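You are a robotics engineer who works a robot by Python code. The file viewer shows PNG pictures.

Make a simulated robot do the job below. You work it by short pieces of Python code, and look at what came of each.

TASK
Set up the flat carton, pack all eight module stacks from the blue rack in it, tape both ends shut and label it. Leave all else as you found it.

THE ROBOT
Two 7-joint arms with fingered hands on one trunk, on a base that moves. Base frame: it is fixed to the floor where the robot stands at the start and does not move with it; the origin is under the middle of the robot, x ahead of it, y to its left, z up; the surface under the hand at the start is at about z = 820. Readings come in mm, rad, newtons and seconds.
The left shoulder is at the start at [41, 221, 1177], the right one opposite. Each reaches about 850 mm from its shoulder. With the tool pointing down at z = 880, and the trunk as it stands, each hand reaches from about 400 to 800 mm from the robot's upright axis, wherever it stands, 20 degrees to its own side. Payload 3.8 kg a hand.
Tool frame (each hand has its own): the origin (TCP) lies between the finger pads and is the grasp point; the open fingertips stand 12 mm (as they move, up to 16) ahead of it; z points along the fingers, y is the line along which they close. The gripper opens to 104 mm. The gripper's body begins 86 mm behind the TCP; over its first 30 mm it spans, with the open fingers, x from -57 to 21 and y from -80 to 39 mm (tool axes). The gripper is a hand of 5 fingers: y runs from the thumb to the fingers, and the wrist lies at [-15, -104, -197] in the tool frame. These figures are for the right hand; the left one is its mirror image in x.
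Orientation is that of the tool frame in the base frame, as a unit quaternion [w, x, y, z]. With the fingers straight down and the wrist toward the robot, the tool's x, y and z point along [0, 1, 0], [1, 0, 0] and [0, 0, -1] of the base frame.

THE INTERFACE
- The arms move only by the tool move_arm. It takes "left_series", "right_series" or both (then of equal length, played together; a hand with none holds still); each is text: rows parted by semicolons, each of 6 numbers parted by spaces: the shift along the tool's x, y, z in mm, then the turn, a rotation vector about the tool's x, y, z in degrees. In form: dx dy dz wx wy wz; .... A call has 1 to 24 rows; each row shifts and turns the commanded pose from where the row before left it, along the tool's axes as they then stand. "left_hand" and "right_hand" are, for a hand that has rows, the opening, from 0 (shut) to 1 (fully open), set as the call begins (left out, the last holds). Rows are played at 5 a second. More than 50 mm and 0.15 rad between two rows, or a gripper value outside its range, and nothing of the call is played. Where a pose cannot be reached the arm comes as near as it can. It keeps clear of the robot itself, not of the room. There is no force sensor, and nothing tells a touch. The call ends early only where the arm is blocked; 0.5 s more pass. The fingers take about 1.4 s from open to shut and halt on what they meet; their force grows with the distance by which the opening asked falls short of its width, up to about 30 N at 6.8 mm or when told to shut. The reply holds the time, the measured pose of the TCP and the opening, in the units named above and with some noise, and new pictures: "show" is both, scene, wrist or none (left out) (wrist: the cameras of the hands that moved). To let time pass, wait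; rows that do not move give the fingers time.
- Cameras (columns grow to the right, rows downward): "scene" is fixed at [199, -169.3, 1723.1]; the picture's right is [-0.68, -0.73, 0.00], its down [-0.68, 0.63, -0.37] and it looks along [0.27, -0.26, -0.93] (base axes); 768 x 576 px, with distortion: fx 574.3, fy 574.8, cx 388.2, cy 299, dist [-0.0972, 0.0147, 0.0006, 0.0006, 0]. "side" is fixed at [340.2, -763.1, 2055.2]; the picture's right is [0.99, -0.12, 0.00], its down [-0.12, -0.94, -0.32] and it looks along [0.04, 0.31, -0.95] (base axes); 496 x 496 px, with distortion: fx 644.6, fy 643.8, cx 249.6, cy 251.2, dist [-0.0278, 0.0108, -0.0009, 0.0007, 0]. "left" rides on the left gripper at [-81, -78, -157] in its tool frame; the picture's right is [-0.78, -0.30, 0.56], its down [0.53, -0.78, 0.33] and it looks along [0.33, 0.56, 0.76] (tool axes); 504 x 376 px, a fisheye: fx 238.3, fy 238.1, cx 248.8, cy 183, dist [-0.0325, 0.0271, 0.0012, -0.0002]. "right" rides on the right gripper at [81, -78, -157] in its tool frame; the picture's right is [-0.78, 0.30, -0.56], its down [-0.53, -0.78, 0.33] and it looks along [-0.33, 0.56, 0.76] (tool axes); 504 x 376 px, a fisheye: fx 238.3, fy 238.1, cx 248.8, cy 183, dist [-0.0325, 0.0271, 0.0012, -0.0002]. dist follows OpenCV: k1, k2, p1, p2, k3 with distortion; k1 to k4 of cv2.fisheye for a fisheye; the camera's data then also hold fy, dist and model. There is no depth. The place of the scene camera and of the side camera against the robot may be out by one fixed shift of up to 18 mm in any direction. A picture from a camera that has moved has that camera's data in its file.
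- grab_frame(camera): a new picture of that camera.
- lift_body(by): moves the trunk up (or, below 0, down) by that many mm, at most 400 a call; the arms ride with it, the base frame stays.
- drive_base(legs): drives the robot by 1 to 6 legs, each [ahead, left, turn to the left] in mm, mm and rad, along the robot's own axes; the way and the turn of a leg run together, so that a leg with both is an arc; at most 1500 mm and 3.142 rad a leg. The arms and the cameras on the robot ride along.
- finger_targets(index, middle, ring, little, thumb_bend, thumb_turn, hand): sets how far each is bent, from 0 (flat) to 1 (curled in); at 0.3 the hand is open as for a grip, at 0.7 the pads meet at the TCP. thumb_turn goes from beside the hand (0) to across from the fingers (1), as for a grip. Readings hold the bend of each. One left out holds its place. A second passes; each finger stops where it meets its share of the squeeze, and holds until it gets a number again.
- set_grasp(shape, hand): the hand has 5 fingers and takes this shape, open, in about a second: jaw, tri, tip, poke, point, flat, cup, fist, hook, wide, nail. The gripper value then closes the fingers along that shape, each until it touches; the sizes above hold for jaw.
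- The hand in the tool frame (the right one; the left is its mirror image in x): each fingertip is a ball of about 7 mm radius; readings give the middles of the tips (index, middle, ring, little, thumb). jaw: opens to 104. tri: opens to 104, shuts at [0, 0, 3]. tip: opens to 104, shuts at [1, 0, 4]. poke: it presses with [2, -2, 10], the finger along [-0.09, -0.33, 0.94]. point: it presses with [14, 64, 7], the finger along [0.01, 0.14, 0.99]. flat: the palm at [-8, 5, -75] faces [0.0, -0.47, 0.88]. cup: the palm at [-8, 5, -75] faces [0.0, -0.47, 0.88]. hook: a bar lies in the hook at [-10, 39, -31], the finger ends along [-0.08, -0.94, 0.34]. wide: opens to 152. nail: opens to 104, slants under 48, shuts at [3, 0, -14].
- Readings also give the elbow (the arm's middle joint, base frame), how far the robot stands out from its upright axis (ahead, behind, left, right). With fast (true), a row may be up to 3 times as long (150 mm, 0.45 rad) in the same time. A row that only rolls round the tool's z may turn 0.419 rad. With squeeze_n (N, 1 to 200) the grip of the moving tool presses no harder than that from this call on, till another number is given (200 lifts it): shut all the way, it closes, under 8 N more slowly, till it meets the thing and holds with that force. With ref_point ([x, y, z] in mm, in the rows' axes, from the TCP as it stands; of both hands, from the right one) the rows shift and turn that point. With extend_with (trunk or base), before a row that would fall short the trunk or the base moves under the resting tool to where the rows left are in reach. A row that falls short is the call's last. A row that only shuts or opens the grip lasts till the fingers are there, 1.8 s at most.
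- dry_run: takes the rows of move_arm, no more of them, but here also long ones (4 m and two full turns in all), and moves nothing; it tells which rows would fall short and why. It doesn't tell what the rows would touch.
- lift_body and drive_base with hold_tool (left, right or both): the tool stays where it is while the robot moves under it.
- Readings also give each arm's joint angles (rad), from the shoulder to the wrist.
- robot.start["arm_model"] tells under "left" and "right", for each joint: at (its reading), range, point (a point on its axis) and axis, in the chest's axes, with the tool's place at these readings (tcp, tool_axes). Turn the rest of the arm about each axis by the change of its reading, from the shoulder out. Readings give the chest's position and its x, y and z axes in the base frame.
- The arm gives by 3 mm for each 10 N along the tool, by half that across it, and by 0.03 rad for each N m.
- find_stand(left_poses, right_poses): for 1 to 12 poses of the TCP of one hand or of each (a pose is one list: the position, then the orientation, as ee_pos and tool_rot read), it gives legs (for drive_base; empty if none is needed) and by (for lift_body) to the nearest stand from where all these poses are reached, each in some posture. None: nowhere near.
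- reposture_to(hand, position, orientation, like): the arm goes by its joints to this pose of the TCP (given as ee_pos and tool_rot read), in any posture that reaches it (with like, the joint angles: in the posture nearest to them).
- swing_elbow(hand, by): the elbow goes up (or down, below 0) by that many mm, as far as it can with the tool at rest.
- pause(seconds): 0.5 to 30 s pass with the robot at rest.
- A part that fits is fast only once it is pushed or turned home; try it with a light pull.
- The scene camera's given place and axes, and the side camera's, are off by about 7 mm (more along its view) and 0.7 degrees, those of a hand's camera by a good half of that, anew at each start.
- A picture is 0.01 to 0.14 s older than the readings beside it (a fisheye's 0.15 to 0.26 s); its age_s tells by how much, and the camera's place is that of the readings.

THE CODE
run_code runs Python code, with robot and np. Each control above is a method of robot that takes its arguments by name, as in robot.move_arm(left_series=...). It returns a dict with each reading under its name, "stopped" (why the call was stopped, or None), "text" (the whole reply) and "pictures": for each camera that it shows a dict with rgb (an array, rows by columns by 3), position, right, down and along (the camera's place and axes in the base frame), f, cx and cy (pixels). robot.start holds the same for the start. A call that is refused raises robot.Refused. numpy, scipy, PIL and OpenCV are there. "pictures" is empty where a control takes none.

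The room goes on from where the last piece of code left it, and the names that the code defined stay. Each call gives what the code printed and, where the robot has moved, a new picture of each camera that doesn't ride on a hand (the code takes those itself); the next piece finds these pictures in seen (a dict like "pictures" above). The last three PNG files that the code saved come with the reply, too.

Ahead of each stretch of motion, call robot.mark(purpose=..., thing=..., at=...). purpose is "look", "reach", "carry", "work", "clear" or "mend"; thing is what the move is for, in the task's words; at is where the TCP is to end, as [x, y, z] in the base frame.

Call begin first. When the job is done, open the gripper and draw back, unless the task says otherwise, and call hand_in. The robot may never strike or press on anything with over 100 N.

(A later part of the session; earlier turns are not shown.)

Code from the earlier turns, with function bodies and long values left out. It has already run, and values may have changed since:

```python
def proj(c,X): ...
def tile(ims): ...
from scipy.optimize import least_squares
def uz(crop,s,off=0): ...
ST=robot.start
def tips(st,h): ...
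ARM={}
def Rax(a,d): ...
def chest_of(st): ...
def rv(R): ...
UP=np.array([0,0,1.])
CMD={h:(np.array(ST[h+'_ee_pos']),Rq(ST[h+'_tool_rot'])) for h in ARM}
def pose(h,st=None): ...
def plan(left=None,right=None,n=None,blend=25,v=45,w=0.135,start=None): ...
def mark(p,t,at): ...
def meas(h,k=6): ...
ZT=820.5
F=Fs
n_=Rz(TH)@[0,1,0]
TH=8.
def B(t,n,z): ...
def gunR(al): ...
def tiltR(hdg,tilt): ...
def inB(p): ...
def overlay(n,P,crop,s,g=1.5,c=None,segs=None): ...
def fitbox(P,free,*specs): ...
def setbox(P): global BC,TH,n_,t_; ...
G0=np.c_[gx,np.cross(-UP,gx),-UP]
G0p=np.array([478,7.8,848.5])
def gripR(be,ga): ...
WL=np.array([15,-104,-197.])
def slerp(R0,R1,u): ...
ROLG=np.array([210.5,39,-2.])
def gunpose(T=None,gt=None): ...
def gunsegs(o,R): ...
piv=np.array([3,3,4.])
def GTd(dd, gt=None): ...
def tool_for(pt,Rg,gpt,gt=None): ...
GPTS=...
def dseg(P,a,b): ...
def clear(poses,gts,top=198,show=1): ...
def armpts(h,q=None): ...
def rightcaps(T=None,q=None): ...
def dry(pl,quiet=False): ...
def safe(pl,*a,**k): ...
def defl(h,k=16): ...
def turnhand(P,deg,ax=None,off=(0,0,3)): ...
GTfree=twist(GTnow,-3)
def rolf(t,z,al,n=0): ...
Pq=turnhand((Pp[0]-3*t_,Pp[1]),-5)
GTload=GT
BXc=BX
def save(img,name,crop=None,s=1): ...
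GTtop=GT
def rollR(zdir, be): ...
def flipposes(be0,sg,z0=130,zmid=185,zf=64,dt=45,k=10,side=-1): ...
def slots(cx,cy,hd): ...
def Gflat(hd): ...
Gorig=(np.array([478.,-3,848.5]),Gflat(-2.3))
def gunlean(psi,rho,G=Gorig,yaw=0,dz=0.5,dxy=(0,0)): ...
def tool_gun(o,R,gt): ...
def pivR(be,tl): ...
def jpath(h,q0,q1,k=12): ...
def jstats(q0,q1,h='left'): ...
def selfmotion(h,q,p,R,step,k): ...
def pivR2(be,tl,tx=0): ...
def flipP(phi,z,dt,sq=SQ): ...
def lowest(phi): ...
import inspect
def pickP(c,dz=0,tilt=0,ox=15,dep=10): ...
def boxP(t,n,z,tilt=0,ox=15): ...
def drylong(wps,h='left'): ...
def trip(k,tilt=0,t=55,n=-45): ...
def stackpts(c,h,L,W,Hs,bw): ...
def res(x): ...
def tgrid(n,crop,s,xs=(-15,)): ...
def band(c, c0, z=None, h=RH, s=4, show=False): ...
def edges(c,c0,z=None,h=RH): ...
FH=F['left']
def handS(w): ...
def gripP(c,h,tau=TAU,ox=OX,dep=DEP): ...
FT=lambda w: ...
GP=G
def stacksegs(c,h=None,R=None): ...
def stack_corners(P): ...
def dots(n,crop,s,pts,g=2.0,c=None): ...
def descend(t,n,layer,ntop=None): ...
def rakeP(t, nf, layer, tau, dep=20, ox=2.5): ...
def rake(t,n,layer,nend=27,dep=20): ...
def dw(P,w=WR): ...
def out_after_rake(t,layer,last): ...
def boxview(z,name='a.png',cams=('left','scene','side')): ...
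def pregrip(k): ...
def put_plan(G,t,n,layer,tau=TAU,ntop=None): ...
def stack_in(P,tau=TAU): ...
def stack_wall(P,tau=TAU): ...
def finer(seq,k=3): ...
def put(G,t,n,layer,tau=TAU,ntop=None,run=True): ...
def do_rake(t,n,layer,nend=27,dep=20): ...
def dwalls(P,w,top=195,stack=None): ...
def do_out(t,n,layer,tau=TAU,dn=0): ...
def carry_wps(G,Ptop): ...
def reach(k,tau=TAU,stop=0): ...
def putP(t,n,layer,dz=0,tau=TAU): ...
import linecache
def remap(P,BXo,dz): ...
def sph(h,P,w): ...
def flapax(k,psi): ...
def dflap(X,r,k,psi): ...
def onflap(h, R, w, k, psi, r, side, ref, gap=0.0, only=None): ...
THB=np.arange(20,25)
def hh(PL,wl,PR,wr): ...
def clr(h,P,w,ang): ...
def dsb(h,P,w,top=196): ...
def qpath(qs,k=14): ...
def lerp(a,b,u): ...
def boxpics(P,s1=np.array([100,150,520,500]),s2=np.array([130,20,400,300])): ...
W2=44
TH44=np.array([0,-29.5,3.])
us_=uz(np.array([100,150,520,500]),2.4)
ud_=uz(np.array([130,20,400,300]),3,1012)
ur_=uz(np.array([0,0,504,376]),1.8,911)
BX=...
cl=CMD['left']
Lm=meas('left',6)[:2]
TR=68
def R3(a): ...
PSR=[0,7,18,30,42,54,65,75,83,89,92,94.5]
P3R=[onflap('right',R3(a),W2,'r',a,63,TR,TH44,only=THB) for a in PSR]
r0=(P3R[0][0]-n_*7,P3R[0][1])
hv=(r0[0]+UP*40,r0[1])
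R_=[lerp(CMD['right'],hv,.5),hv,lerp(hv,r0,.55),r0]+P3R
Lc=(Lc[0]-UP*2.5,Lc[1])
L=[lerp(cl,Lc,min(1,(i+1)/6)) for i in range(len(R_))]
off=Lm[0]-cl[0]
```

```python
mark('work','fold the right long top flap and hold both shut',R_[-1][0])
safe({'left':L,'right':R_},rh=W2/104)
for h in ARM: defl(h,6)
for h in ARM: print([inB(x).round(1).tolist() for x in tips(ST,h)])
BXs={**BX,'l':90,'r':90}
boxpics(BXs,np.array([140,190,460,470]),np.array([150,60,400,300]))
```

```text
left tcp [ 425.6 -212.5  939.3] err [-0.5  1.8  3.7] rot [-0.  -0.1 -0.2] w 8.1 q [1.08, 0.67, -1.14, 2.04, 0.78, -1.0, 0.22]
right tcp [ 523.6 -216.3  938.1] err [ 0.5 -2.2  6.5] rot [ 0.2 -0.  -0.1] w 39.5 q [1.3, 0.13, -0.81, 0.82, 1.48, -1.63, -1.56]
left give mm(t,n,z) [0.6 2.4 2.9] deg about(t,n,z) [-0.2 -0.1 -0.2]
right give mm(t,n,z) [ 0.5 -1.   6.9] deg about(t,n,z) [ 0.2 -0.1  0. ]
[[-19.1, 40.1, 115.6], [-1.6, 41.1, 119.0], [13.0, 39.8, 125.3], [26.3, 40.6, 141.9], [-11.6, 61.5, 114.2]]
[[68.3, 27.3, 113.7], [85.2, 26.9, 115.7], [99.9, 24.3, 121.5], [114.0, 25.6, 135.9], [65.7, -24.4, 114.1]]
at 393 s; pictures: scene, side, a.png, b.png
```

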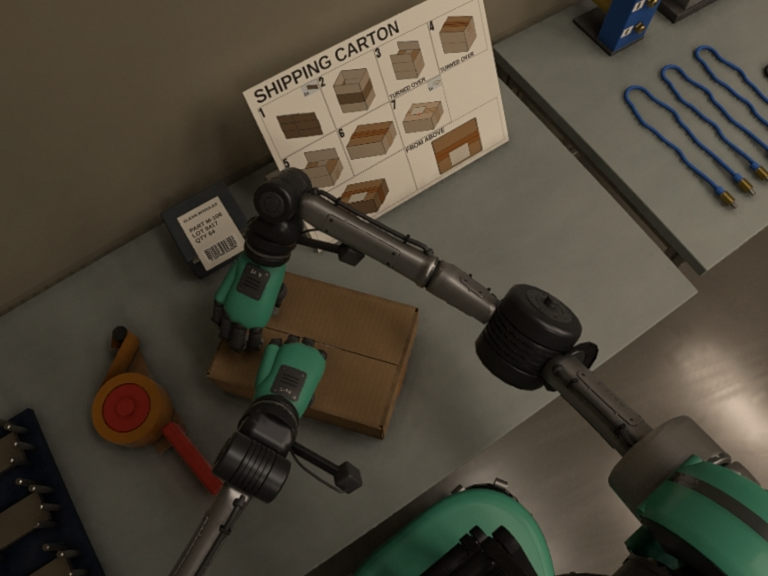

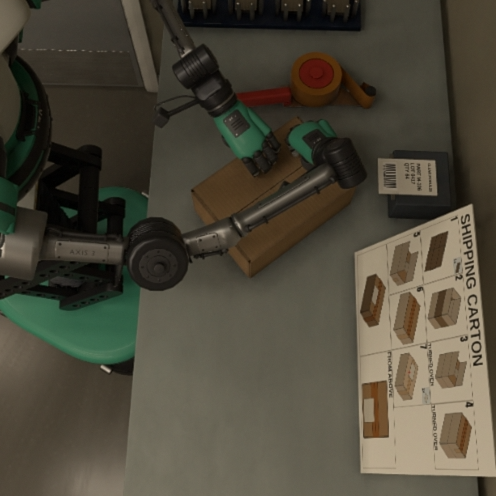

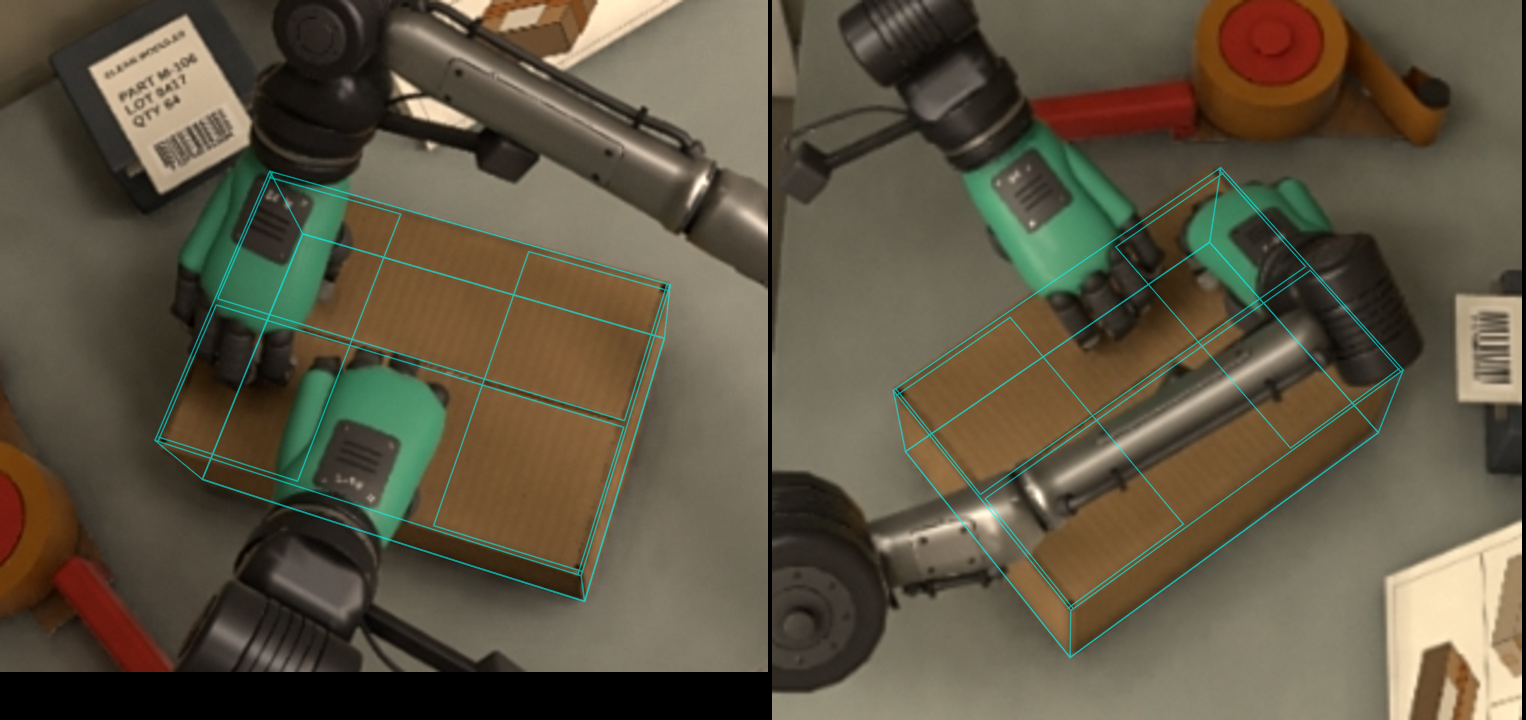

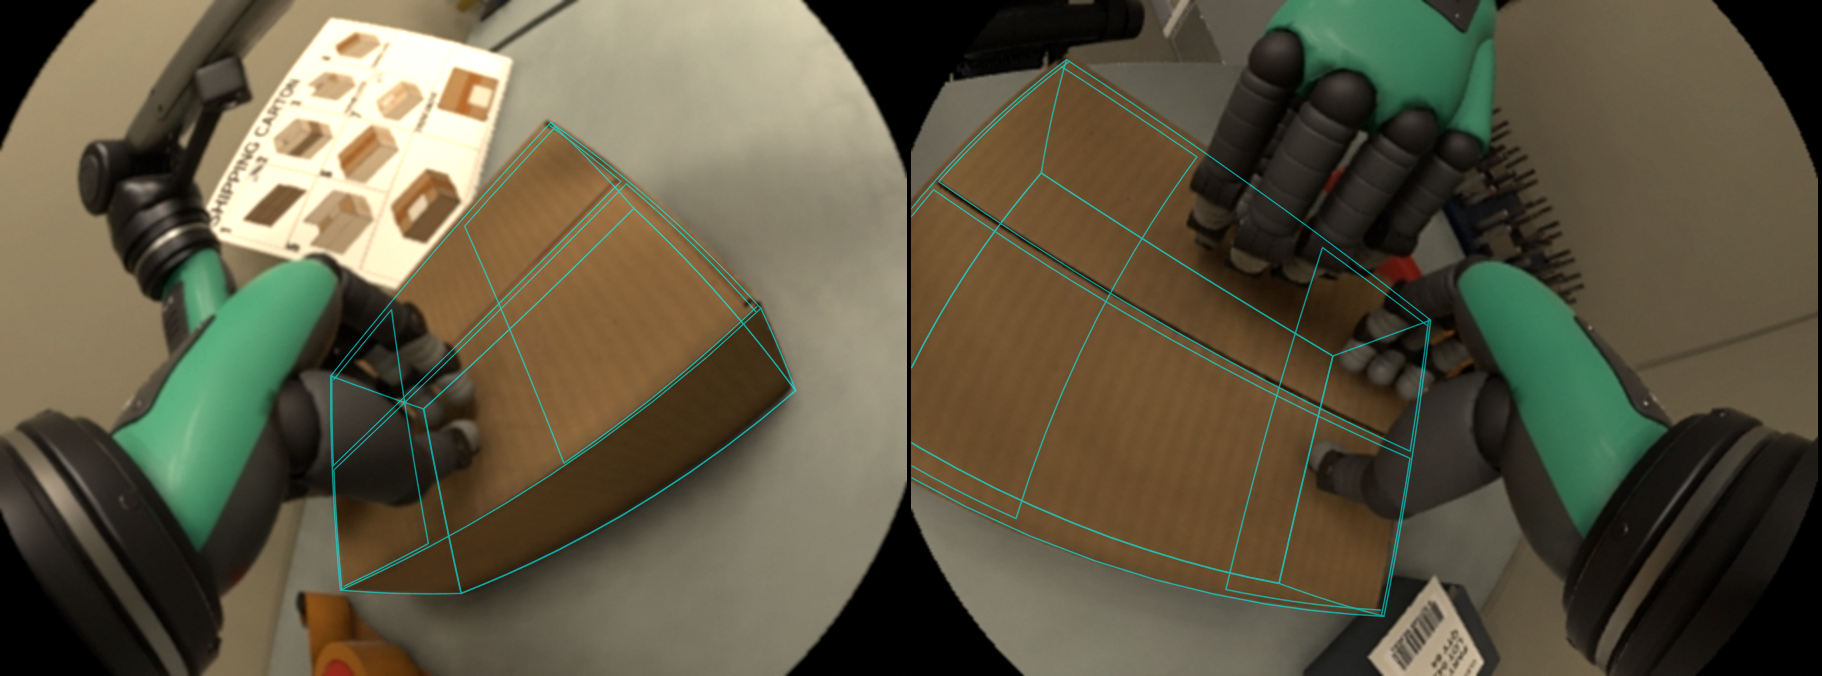

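```python
print(GP,Gorig[0],np.round(Gorig[1],3).tolist(),G0p,np.round(G0,3).tolist());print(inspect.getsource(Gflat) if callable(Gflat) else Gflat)
Gg=(Gorig[0]+[8,5,0],Gorig[1]);S=gunsegs(*Gg)
cg1=np.array([80,315,240,505]);cg2=np.array([220,40,385,120])
save(tile([overlay('scene',None,cg1,5,1.7,segs=S),overlay('side',None,cg2,6,1.7,segs=S)]),'a.png')
```

```text
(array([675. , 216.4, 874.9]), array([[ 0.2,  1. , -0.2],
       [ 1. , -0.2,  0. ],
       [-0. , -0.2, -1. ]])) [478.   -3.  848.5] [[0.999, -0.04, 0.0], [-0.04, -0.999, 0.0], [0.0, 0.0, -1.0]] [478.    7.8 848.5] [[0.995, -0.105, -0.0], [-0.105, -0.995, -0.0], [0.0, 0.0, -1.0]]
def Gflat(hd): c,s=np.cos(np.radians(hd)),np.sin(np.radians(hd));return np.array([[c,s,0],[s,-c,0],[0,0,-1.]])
at 393 s; pictures: a.png
```

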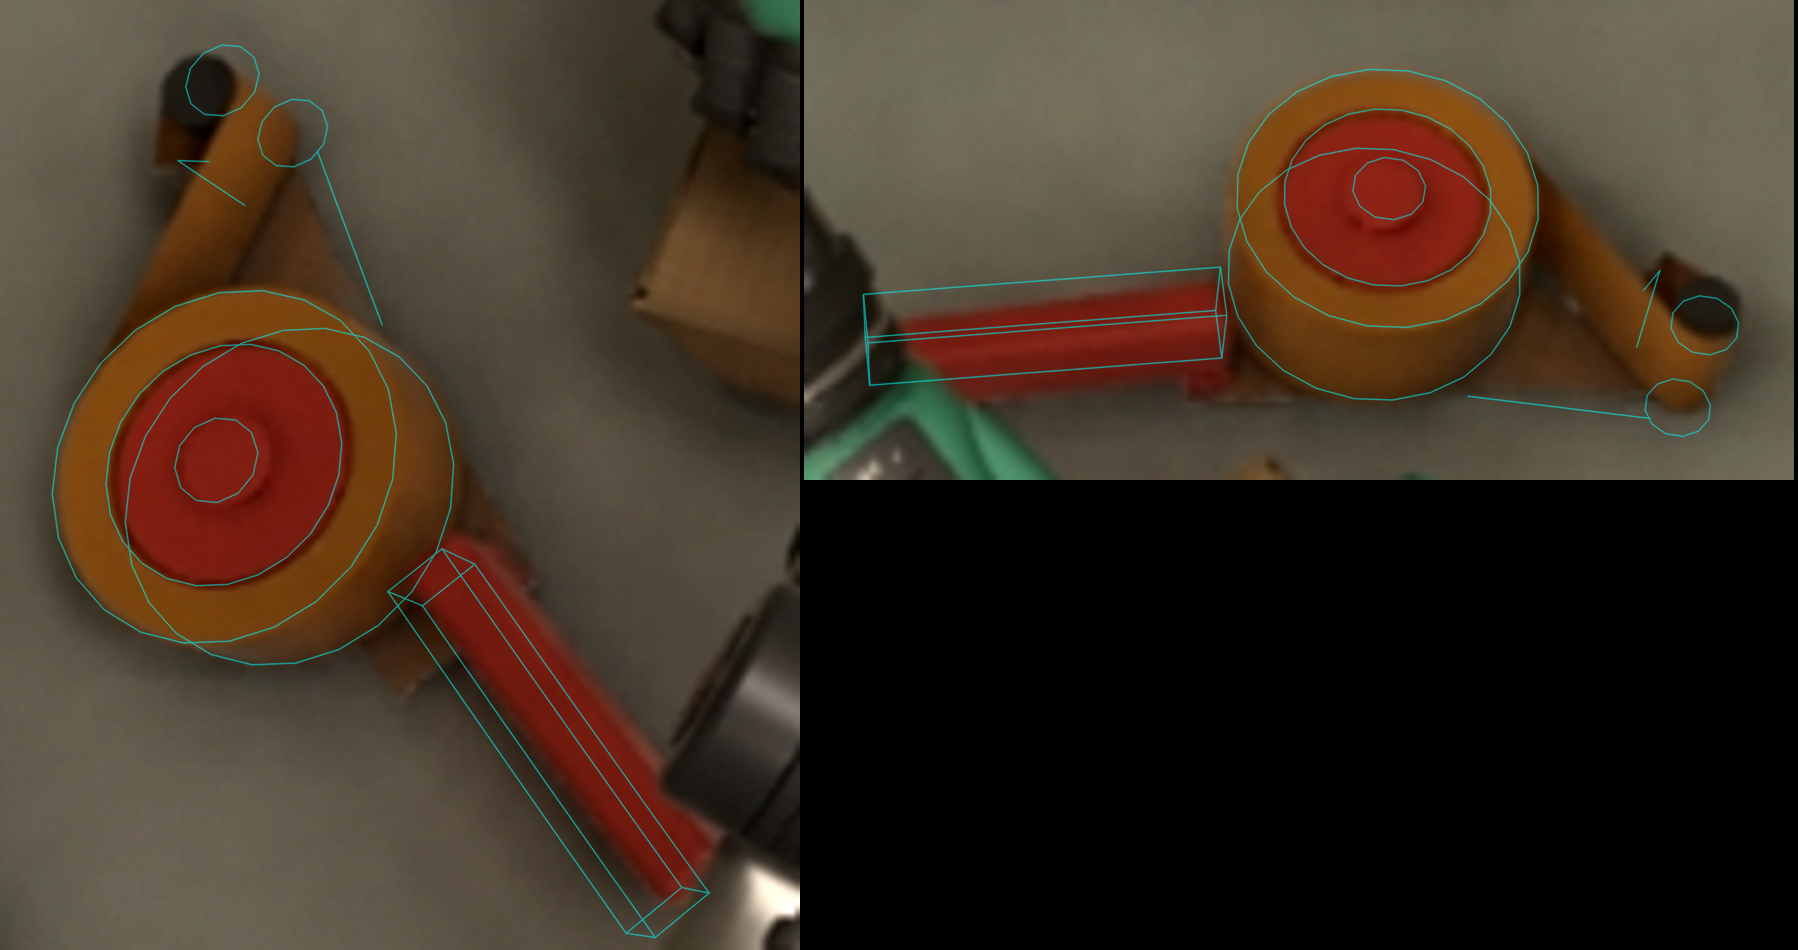

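```python
GP={'knob':np.array([107,-26,-31.]),'tail':np.array([-82,0,0.]),'rol':np.array([210.5,39,-28.5]),'rolb':np.array([210.5,39,25.]),'bl':np.array([199,13.3,-27.]),'blb':np.array([197,15,23.])}
ua=uz(cg1,5);ub=uz(cg2,6,804)
O=[(F['scene'],'knob',ua(226,460)),(F['scene'],'rol',ua(198,90)),(F['scene'],'bl',ua(155,163)),(F['side'],'knob',ub(1384,190)),(F['side'],'rol',ub(1710,304)),(F['side'],'bl',ub(1668,254)),
   (FH,'knob',uz(np.array([0,0,504,376]),3.5)(1655,592)),(FH,'rol',uz(np.array([0,0,504,376]),3.5)(1497,287))]
def res(x): return np.concatenate([(proj(c,np.array([x[0],x[1],848.5])+Gflat(x[2])@GP[k])[0]-uv)*np.linalg.norm(c['position']-[600,0,870])/c['f'] for c,k,uv in O])
s=least_squares(res,[486,2,-2.3],loss='soft_l1');print(s.x,np.linalg.norm(s.fun.reshape(-1,2),axis=1).round(1))
Gn=(np.array([s.x[0],s.x[1],848.5]),Gflat(s.x[2]));S=gunsegs(*Gn)
save(tile([overlay('scene',None,cg1,5,1.7,segs=S),overlay('side',None,cg2,6,1.7,segs=S)]),'a.png')
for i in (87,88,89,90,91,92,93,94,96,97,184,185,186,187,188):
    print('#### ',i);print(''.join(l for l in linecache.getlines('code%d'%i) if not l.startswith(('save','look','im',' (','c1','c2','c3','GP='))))
```

```text
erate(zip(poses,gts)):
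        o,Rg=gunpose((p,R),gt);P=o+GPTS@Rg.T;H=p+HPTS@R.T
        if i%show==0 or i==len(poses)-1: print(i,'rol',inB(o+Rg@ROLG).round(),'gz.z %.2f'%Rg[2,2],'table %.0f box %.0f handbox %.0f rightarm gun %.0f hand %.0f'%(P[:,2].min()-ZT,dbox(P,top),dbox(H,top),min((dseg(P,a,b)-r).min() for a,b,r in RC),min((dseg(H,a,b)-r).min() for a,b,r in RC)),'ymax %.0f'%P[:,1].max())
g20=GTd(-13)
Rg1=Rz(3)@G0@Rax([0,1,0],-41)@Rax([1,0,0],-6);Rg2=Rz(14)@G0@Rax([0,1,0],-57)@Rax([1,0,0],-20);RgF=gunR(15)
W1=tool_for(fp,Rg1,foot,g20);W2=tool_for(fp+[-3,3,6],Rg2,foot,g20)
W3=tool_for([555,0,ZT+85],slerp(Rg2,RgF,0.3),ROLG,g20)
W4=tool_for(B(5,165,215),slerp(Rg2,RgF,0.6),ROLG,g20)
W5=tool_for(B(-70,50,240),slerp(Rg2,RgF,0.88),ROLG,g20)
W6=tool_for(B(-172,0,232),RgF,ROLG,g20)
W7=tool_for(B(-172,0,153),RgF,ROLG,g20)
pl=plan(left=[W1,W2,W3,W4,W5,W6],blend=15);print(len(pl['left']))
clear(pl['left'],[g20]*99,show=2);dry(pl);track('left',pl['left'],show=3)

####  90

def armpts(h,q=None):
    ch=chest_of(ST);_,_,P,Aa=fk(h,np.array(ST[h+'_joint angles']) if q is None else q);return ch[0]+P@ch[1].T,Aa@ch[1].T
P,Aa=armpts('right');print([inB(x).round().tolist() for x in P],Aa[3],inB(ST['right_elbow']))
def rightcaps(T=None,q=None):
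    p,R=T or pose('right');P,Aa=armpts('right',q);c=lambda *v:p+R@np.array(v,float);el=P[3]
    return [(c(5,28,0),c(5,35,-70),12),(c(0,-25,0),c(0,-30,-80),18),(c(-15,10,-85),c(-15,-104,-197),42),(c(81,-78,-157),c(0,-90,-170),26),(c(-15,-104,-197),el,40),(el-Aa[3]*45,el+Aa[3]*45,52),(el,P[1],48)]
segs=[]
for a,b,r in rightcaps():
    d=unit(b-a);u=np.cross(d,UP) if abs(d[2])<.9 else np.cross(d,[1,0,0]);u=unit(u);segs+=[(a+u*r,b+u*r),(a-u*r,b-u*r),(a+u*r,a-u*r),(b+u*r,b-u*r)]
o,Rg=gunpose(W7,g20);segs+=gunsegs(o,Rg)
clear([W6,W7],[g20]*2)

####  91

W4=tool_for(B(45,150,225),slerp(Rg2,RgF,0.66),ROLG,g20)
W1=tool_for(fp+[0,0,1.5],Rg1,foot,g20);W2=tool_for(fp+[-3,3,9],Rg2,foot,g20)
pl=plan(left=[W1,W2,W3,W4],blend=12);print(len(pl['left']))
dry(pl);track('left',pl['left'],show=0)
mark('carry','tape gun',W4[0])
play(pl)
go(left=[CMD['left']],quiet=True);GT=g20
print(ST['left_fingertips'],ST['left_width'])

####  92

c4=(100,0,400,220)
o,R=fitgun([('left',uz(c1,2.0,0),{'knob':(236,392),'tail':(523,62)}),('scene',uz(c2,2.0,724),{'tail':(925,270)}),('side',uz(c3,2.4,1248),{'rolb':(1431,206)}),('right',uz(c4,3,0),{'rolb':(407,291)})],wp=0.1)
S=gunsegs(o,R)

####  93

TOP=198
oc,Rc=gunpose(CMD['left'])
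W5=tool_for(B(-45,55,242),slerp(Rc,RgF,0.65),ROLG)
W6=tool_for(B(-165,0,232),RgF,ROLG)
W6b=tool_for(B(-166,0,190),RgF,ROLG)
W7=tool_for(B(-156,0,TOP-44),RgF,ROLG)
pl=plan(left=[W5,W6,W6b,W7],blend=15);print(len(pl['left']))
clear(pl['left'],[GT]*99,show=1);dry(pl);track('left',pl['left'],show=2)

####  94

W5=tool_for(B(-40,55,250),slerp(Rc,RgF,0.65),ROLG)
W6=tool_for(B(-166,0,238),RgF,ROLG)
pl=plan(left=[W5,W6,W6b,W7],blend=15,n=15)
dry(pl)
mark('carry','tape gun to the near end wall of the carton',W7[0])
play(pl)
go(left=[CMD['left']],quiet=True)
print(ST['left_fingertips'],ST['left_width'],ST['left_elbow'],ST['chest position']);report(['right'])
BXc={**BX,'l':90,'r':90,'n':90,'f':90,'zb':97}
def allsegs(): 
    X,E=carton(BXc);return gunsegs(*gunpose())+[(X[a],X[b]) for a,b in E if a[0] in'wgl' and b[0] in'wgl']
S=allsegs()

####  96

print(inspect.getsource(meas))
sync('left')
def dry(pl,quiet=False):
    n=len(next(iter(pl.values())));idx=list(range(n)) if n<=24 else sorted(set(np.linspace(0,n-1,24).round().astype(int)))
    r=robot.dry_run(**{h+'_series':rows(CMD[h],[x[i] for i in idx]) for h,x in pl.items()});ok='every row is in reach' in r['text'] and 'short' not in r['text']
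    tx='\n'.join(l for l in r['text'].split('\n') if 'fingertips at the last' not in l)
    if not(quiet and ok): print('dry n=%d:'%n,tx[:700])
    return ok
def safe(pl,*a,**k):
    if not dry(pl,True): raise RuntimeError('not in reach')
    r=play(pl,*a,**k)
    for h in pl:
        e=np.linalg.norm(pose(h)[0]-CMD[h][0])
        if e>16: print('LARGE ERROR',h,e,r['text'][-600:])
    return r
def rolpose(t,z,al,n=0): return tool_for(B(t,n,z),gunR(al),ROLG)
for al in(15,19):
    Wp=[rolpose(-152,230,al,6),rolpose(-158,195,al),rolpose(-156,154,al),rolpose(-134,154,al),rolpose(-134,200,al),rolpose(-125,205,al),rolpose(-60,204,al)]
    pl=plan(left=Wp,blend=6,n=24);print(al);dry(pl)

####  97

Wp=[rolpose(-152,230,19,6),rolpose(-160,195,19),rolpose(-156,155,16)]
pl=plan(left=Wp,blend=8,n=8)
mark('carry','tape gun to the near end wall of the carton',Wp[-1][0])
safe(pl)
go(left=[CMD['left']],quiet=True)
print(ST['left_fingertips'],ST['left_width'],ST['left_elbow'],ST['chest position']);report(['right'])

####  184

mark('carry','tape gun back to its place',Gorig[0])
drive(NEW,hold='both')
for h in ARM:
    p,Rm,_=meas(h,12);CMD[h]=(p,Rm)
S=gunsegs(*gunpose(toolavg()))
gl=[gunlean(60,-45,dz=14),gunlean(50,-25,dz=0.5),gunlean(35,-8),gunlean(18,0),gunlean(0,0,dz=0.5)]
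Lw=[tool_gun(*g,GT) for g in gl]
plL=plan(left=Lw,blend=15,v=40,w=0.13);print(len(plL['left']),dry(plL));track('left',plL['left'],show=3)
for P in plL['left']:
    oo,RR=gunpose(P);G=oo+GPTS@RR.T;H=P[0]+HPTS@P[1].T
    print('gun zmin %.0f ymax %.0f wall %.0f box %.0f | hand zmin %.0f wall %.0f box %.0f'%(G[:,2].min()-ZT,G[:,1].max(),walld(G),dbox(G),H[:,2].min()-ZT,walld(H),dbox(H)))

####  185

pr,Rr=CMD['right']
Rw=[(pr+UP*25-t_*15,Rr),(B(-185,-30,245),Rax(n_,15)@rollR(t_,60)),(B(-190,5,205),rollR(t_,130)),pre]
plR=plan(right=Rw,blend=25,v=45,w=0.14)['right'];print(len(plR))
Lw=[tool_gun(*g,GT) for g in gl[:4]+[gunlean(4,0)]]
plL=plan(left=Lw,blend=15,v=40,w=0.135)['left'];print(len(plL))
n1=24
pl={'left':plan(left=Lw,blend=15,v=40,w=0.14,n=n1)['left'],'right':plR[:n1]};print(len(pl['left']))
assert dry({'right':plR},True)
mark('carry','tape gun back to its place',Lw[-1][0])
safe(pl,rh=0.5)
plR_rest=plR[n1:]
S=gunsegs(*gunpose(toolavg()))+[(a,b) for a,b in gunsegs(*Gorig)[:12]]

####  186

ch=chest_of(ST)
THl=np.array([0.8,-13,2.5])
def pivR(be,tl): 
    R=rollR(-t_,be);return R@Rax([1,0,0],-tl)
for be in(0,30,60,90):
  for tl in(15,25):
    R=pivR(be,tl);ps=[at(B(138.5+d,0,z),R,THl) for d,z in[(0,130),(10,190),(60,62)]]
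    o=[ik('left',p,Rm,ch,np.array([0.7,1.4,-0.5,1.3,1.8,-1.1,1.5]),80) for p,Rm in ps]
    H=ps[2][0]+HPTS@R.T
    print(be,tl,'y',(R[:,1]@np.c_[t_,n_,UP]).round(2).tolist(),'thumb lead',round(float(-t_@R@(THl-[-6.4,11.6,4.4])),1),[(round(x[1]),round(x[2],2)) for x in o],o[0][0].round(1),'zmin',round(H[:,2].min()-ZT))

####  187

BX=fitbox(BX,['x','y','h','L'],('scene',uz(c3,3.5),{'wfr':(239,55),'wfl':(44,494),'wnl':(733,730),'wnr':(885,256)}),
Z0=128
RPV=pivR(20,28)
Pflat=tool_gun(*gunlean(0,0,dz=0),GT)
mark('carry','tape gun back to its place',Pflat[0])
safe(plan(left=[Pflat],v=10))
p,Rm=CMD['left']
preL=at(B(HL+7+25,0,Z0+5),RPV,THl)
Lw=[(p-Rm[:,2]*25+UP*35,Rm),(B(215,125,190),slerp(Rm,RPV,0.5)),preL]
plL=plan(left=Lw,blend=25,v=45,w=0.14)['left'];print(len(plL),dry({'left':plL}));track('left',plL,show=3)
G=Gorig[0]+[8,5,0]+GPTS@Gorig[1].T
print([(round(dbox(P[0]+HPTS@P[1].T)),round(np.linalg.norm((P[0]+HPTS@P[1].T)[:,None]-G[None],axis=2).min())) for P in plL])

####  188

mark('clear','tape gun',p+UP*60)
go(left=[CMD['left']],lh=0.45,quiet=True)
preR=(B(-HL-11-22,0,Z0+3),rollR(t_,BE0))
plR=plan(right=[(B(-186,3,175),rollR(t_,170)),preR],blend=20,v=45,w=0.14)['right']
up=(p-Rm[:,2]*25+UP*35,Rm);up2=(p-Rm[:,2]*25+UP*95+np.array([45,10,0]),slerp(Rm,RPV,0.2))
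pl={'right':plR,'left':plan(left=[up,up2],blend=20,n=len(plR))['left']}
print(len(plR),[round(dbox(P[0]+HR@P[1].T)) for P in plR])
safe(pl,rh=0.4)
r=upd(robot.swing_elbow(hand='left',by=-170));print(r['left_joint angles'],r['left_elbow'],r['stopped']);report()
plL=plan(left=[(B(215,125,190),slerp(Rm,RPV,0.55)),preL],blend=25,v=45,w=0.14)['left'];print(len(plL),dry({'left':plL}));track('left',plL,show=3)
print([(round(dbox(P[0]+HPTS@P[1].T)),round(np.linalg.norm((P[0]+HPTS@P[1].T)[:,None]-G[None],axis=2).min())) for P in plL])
at 393 s; pictures: a.png
```

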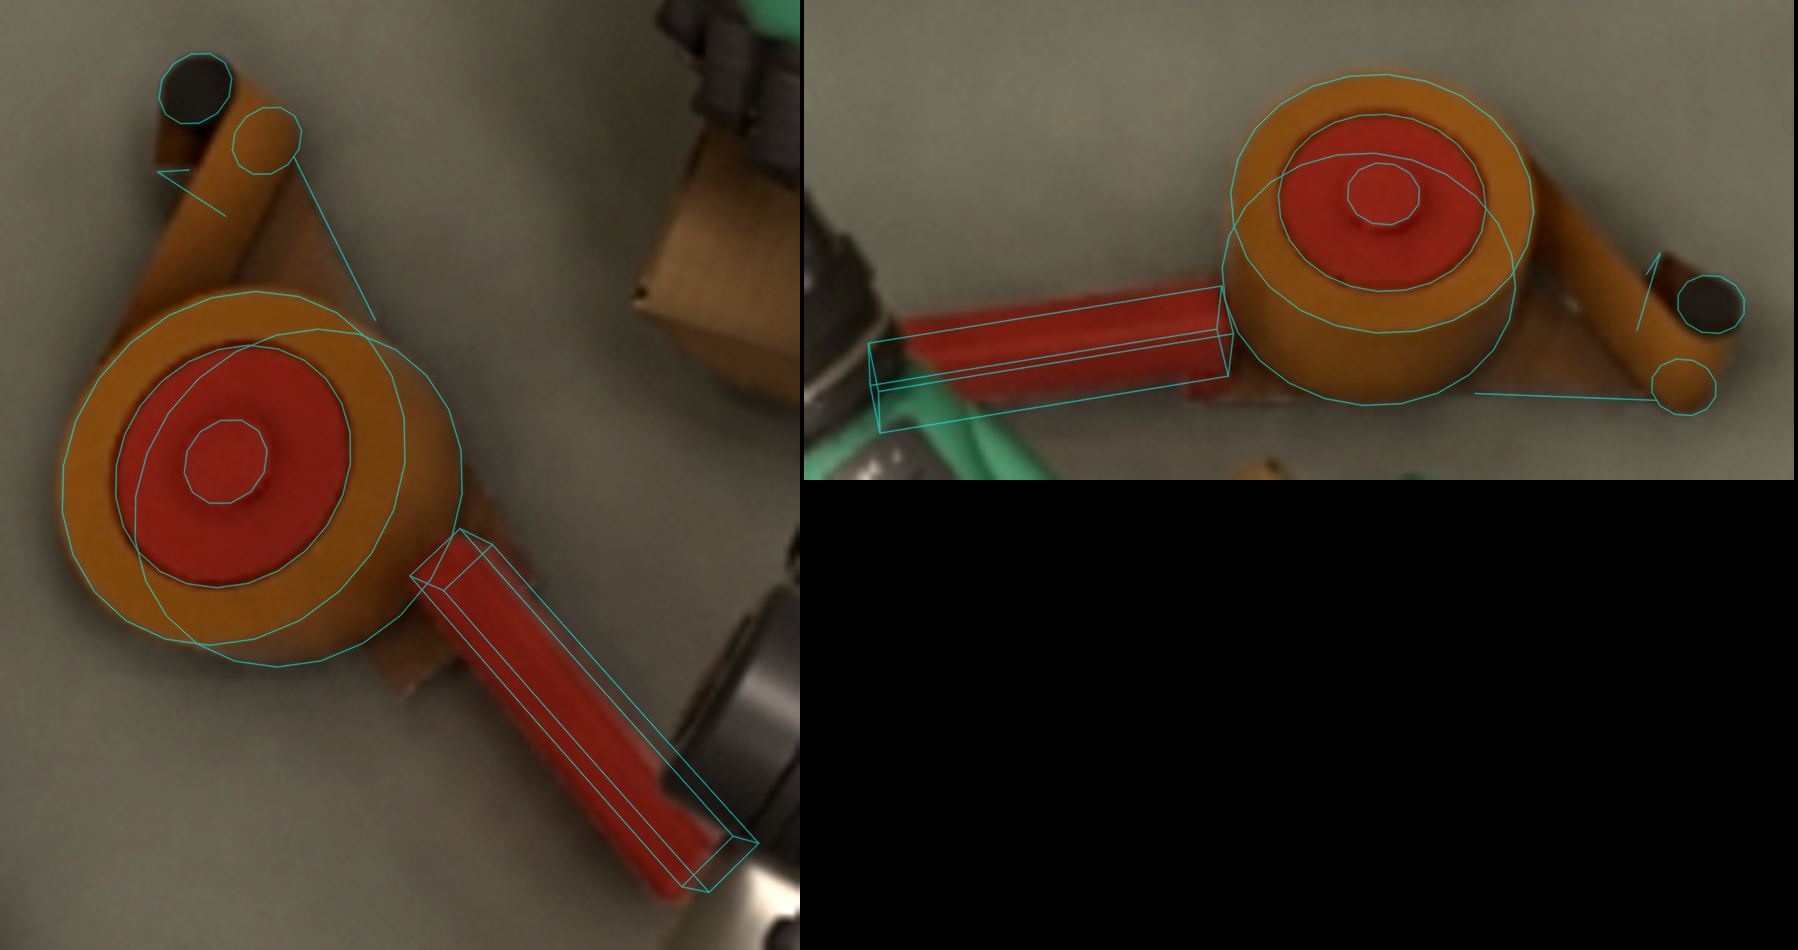

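```python
O2=O+[(F['scene'],'tail',(219.7,490.5)),(F['side'],'tail',(230.7,100.7))]*3
def res(x): return np.concatenate([(proj(c,np.array([x[0],x[1],848.5])+Gflat(x[2])@GP[k])[0]-uv)*np.linalg.norm(c['position']-[600,0,870])/c['f'] for c,k,uv in O2])
s=least_squares(res,[486,2,-2.3]);print(s.x,np.linalg.norm(s.fun.reshape(-1,2),axis=1).round(1))
Gn=(np.array([s.x[0],s.x[1],848.5]),Gflat(s.x[2]));S=gunsegs(*Gn)
save(tile([overlay('scene',None,cg1,5,1.7,segs=S),overlay('side',None,cg2,6,1.7,segs=S)]),'a.png')
TOPZ=106.5
RGn=Gn[1]@gripR(12,15);Pgn=Gn[0]+Gn[1]@[2,1,-0.5];GTn=(RGn.T@(Gn[0]-Pgn),RGn.T@Gn[1])
print('free vs nominal',np.degrees(rv(GTn[1].T@GTfree[1])),GTn[0],GTfree[0])
cl=CMD['left']
plA=plan(left=[(cl[0]+UP*32+n_*12,cl[1]),(cl[0]*.4+Pgn*.6+UP*[0,0,1]*0+np.array([0,0,75]),slerp(cl[1],RGn,0.7)),(Pgn+[0,0,62],RGn)],blend=20)['left']
print(len(plA),[round(dsb('left',P,47,108)) for P in plA],[round(hh(P,47,CMD['right'],W2)) for P in plA])
gl=[gunlean(a,b,G=Gn,dz=d) for a,b,d in((18,0,1),(35,-8,1),(50,-25,2),(60,-45,16))]
RgF=gunR(18);Rg2=gl[-1][1]
Wc=[tool_gun(*g,GTn) for g in gl]+[tool_for([575,-5,ZT+90],slerp(Rg2,RgF,0.3),ROLG,GTn),tool_for(B(20,160,150),slerp(Rg2,RgF,0.62),ROLG,GTn),tool_for(B(-70,65,162),slerp(Rg2,RgF,0.88),ROLG,GTn),tool_for(B(-165,8,150),gunR(19),ROLG,GTn),tool_for(B(-166,3,100),gunR(18),ROLG,GTn)]
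plB=plan(left=Wc,start={'left':(Pgn,RGn)},blend=14,v=42,w=0.135)['left'];print(len(plB))
clear(plB,[GTn]*99,show=2,top=108);print(drylong(plA[2::3]+[(Pgn,RGn)]+plB[1::2]))
```

```text
[486.3  -5.4   1.5] [2.5 1.6 2.8 0.5 2.6 3.1 6.5 3.  0.7 1.4 0.7 1.4 0.7 1.4]
free vs nominal [  0.5 -26.8   6.9] [-2.  -0.5  0.9] [-1.9  1.8 -0.9]
9 [13, 24, 29, 26, 24, 22, 21, 31, 36] [13, 2, -3, 5, 15, 26, 41, 70, 86]
26
0 rol [313.  65.  30.] gz.z -1.00 table 0 box 82 handbox 48 rightarm gun 176 hand 128 ymax 76
2 rol [319.  63.  32.] gz.z -0.94 table 1 box 81 handbox 62 rightarm gun 162 hand 128 ymax 77
4 rol [326.  62.  31.] gz.z -0.83 table 0 box 81 handbox 74 rightarm gun 157 hand 136 ymax 83
6 rol [333.  66.  29.] gz.z -0.69 table 0 box 89 handbox 94 rightarm gun 155 hand 148 ymax 88
8 rol [336.  69.  30.] gz.z -0.53 table 5 box 104 handbox 118 rightarm gun 151 hand 157 ymax 87
10 rol [337.  74.  36.] gz.z -0.38 table 14 box 121 handbox 136 rightarm gun 150 hand 165 ymax 80
12 rol [282. 116.  62.] gz.z -0.26 table 44 box 100 handbox 128 rightarm gun 133 hand 145 ymax 69
14 rol [209. 158.  93.] gz.z -0.16 table 77 box 72 handbox 156 rightarm gun 126 hand 137 ymax 46
16 rol [119. 161. 120.] gz.z -0.09 table 105 box 41 handbox 178 rightarm gun 98 hand 121 ymax -16
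18 rol [ 25. 159. 148.] gz.z -0.03 table 135 box 49 handbox 204 rightarm gun 93 hand 139 ymax -72
20 rol [-37. 101. 157.] gz.z 0.00 table 145 box 37 handbox 201 rightarm gun 91 hand 116 ymax -151
22 rol [-110.   42.  157.] gz.z 0.01 table 145 box 37 handbox 192 rightarm gun 22 hand 60 ymax -239
24 rol [-166.    5.  118.] gz.z -0.00 table 107 box 24 handbox 153 rightarm gun -31 hand 10 ymax -295
25 rol [-166.    3.  100.] gz.z -0.00 table 89 box 23 handbox 135 rightarm gun -26 hand 14 ymax -298
left hand would fall short: row 6, 7, 8, 9, 10, 11, 14, 15, 16, 17 (row 6: the arm is stretched; short by 51.0 mm and 0.244 rad; another posture of the arm reaches the last pose; with extend_with the robot looks for a place from which the rows are in reach)
at 393 s; pictures: scene, side, a.png
```

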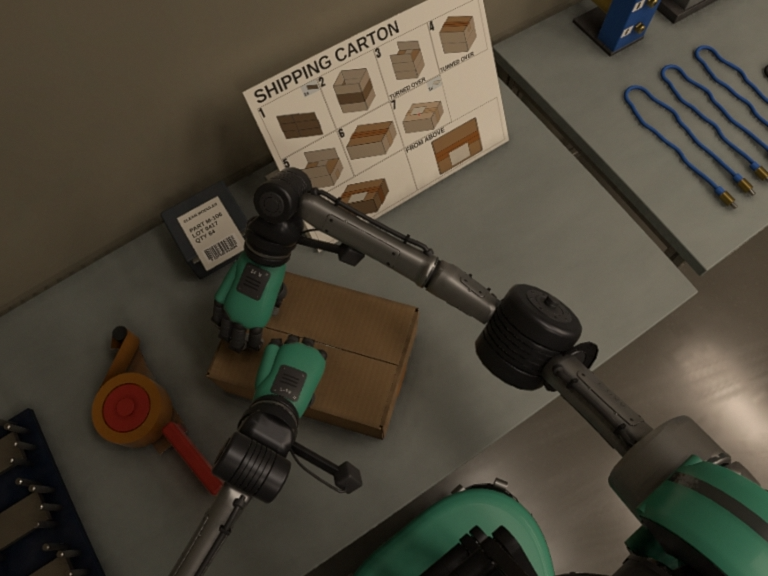

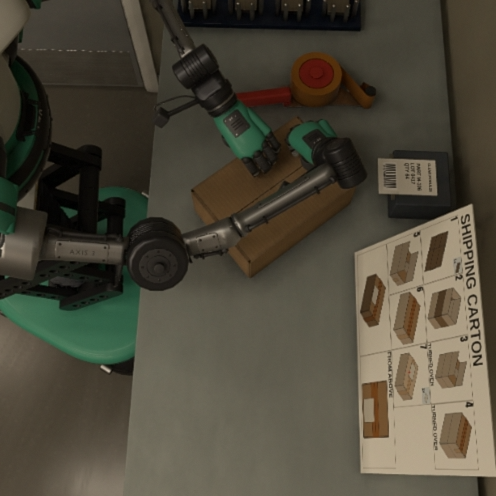

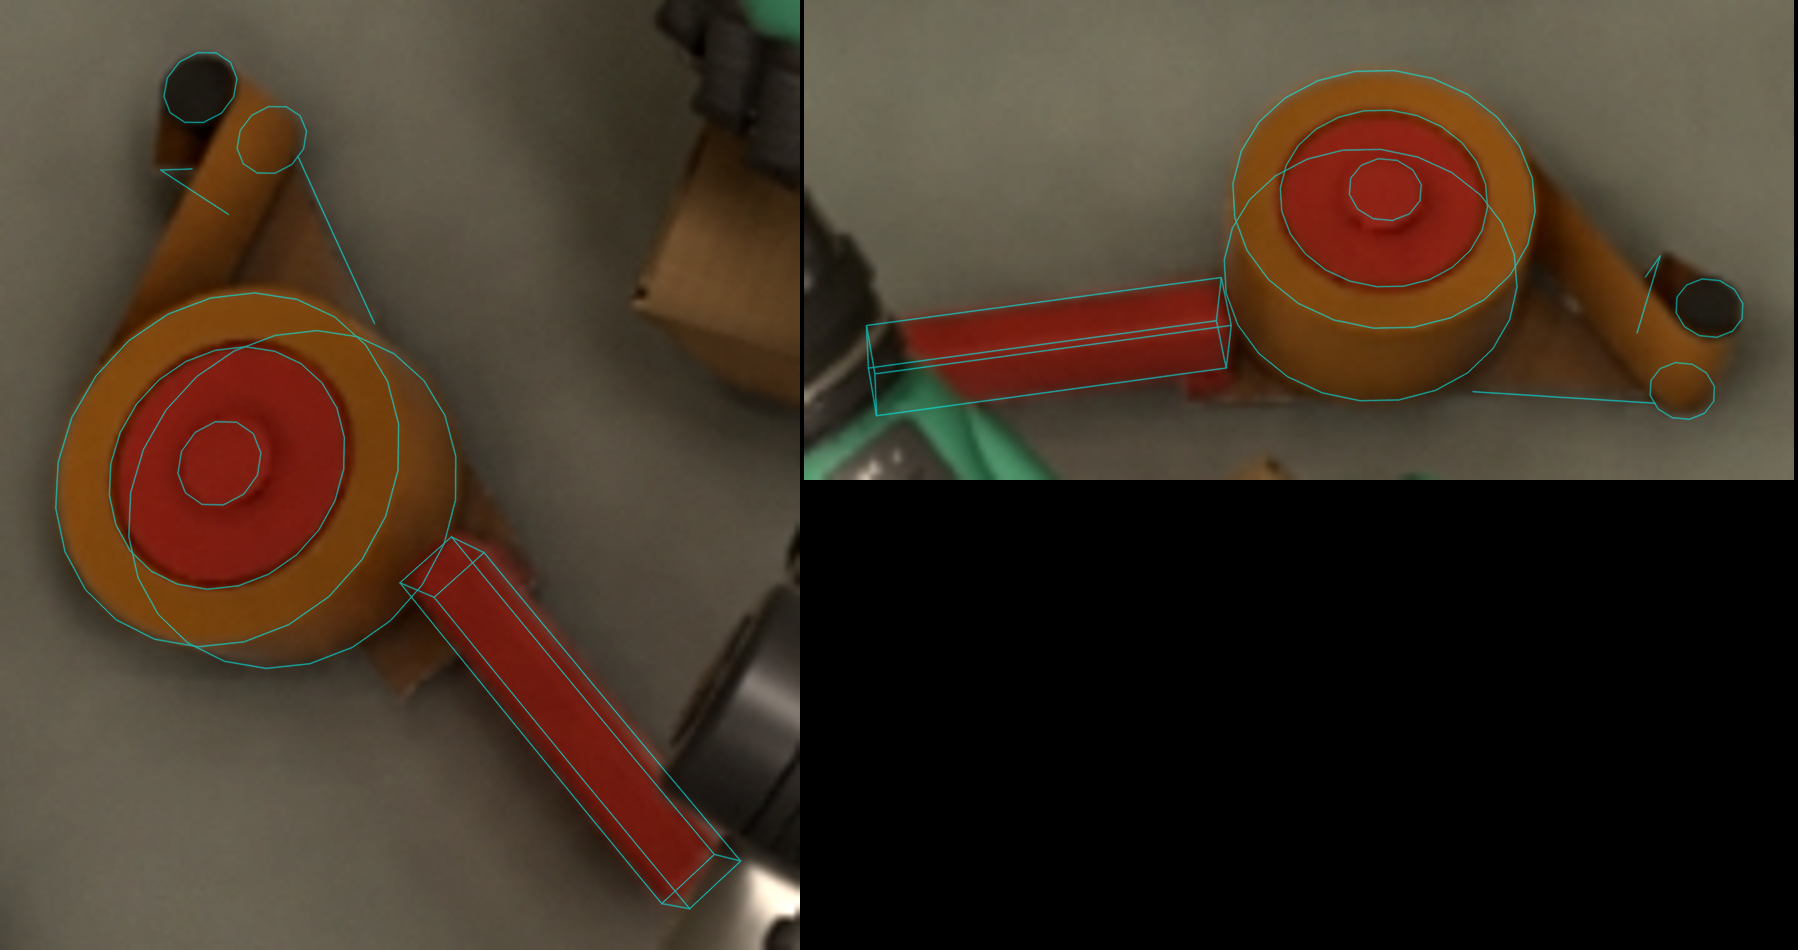

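```python
ch=chest_of(ST);qR0=np.array(ST['right_joint angles']);P_,Aa=armpts('right');print([inB(x).round().tolist() for x in P_[[1,3,5]]],ST['right_elbow'])
dzT=TOPZ-194
GTa=GTfree
NWs=[(rolf(-165,150,19,8),GTfree),(rolf(-160,100,19,3),GTfree),(rolf(-157,60,16,3),GTfree)]+[(remap(P,BXc,dzT),GTload) for P in (Pq,)]
NW2=[tool_for(B(t,0,z),gunR(al),ROLG,GTtop) for t,z,al in((-143,77,21),(-143,95,29),(-138,110,35),(-127,120,35),(-97,120,35),(-80,120,33))]
NWs+=[(P,GTtop) for P in NW2]
def armclr(P,gt,q=None,T=None):
    RC=rightcaps(T,q);o,Rg=gunpose(P,gt);G_=o+GPTS@Rg.T;S=handS(20);H=P[0]+S[:,:3]@P[1].T
    return round(min((dseg(G_,a,b)-r).min() for a,b,r in RC)),round(min((dseg(H,a,b)-r-S[:,3]).min() for a,b,r in RC))
print('now',[armclr(P,g) for P,g in NWs])
Tm=pose('right')
for sg in(1,-1):
    for q,e,m,el in selfmotion('right',qR0,*Tm,0.15*sg,10)[1::2]:
        print(sg,np.round(q,2).tolist(),'m %.2f'%m,inB(el).round(),[armclr(P,g,q) for P,g in NWs])
```

```text
[[-492.0, 139.0, 358.0], [-274.0, -35.0, 270.0], [45.0, -106.0, 313.0]] [241.1, -418.5, 1089.4]
now [(-27, 42), (-19, 19), (-5, 12), (1, 21), (-4, 20), (-6, 25), (-8, 30), (-7, 33), (0, 34), (3, 28)]
1 [1.37, 0.19, -1.01, 0.82, 1.67, -1.55, -1.56] m 0.45 [-278.  -48.  285.] [(-22, 45), (-15, 23), (3, 23), (14, 29), (7, 29), (7, 32), (5, 35), (3, 37), (9, 34), (11, 28)]
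1 [1.45, 0.23, -1.21, 0.82, 1.86, -1.48, -1.58] m 0.53 [-281.  -56.  302.] [(-14, 46), (-5, 27), (18, 33), (26, 36), (16, 36), (15, 37), (13, 40), (12, 41), (15, 34), (17, 28)]
1 [1.53, 0.25, -1.41, 0.82, 2.05, -1.41, -1.6] m 0.60 [-282.  -61.  321.] [(-4, 45), (11, 30), (34, 41), (37, 41), (25, 40), (20, 42), (16, 43), (18, 43), (15, 34), (17, 28)]
1 [1.62, 0.25, -1.61, 0.82, 2.24, -1.35, -1.64] m 0.62 [-281.  -63.  340.] [(10, 42), (20, 33), (46, 48), (47, 46), (33, 44), (22, 44), (16, 44), (21, 44), (15, 34), (17, 28)]
1 [1.7, 0.24, -1.81, 0.82, 2.43, -1.29, -1.7] m 0.43 [-279.  -62.  358.] [(16, 37), (26, 35), (46, 53), (49, 50), (38, 46), (22, 44), (16, 44), (21, 45), (15, 34), (17, 28)]
-1 [1.24, 0.07, -0.61, 0.82, 1.28, -1.71, -1.58] m 0.30 [-269.  -21.  257.] [(-27, 39), (-30, 15), (-16, 1), (-12, 10), (-14, 11), (-19, 18), (-20, 24), (-17, 28), (-9, 34), (-6, 28)]
-1 [1.2, -0.01, -0.42, 0.82, 1.08, -1.78, -1.61] m 0.23 [-262.   -5.  248.] [(-39, 34), (-39, 7), (-30, -11), (-26, -2), (-24, 0), (-32, 9), (-31, 18), (-30, 23), (-20, 31), (-16, 28)]
-1 [1.17, -0.09, -0.24, 0.82, 0.88, -1.84, -1.65] m 0.16 [-254.   13.  243.] [(-45, 29), (-37, -2), (-34, -23), (-38, -15), (-31, -11), (-36, 0), (-30, 10), (-32, 16), (-30, 25), (-25, 28)]
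-1 [1.16, -0.17, -0.05, 0.82, 0.67, -1.9, -1.71] m 0.11 [-246.   31.  242.] [(-47, 23), (-38, -12), (-21, -34), (-26, -28), (-28, -23), (-31, -9), (-28, 2), (-24, 9), (-29, 19), (-32, 23)]
-1 [1.16, -0.17, -0.05, 0.82, 0.67, -1.9, -1.71] m 0.11 [-246.   31.  242.] [(-47, 23), (-38, -12), (-21, -34), (-26, -28), (-28, -23), (-31, -9), (-28, 2), (-24, 9), (-29, 19), (-32, 23)]
at 393 s; pictures: none, as the robot has not moved
```

```python
def gunplan(be,ga=8,droop=0):
    RG_=Gn[1]@gripR(be,ga);Pg_=Gn[0]+Gn[1]@[2,0.5,0.5];GT_=(RG_.T@(Gn[0]-Pg_),RG_.T@Gn[1])
    g2=GTd(-droop,GT_)
    gl=[gunlean(a,b,G=Gn,dz=d) for a,b,d in((18,0,0.5),(35,-10,0.5),(50,-28,1.5),(60,-48,16))];RgF=gunR(18);Rg2=gl[-1][1]
    Wc=[tool_gun(*g,GT_ if i<2 else g2) for i,g in enumerate(gl)]+[tool_for([575,-5,ZT+85],slerp(Rg2,RgF,0.3),ROLG,g2),tool_for(B(25,150,140),slerp(Rg2,RgF,0.66),ROLG,g2)]
    Wd=[tool_for(B(-70,55,142),slerp(Rg2,RgF,0.9),ROLG,g2),tool_for(B(-160,8,135),gunR(20),ROLG,g2),tool_for(B(-162,3,100),gunR(19),ROLG,g2),tool_for(B(-158,2,62),gunR(16),ROLG,g2)]
    return Pg_,RG_,GT_,g2,Wc,Wd
print(piv)
for be in(-5,-10,-15):
    Pg_,RG_,GT_,g2,Wc,Wd=gunplan(be);cl=CMD['left']
    Wa=[(cl[0]+UP*30+n_*22,cl[1]),(cl[0]*.45+Pg_*.55+np.array([0,0,75]),slerp(cl[1],RG_,0.45)),(Pg_-RG_[:,2]*55,RG_),(Pg_,RG_)]
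    print(be,np.degrees(rv(GT_[1].T@GTfree[1])).round(),drylong(Wa+Wc+Wd)[:230])
    S=handS(47);print('   hand low',((Pg_+S[:,:3]@RG_.T)[:,2]-S[:,3]).min()-ZT,[round(np.linalg.norm(P[0]+P[1]@WL-(ch[0]+ch[1]@ARM['left']['pt'][1]))) for P in Wc+Wd])
```

```text
[3. 3. 4.]
-5 [  0. -10.  -0.] left hand would fall short: row 6, 7, 8, 9, 10, 11, 12, 13, 14 (row 6: the arm is stretched; short by 23.0 mm and 0.14 rad; another posture of the arm reaches the last pose; with extend_with the robot looks for a place from which 
   hand low 16.125516345343726 [578, 649, 684, 663, 480, 252, 261, 298, 304, 311]
-10 [ 0. -5. -0.] left hand would fall short: row 6, 7, 8, 9, 10, 11, 12 (row 6: the arm is stretched; short by 8.0 mm and 0.052 rad; another posture of the arm reaches the last pose; with extend_with the robot looks for a place from which the rows
   hand low 15.2843251526848 [561, 634, 671, 652, 473, 252, 263, 299, 303, 308]
-15 [ 0.  0. -0.] left hand would fall short: row 7, 8, 11 (row 7: the arm is stretched; short by 39.0 mm and 0.367 rad; another posture of the arm reaches the last pose; with extend_with the robot looks for a place from which the rows are in reach
   hand low 14.482828394924582 [544, 619, 658, 641, 465, 254, 268, 303, 304, 307]
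at 393 s; pictures: scene, side
```

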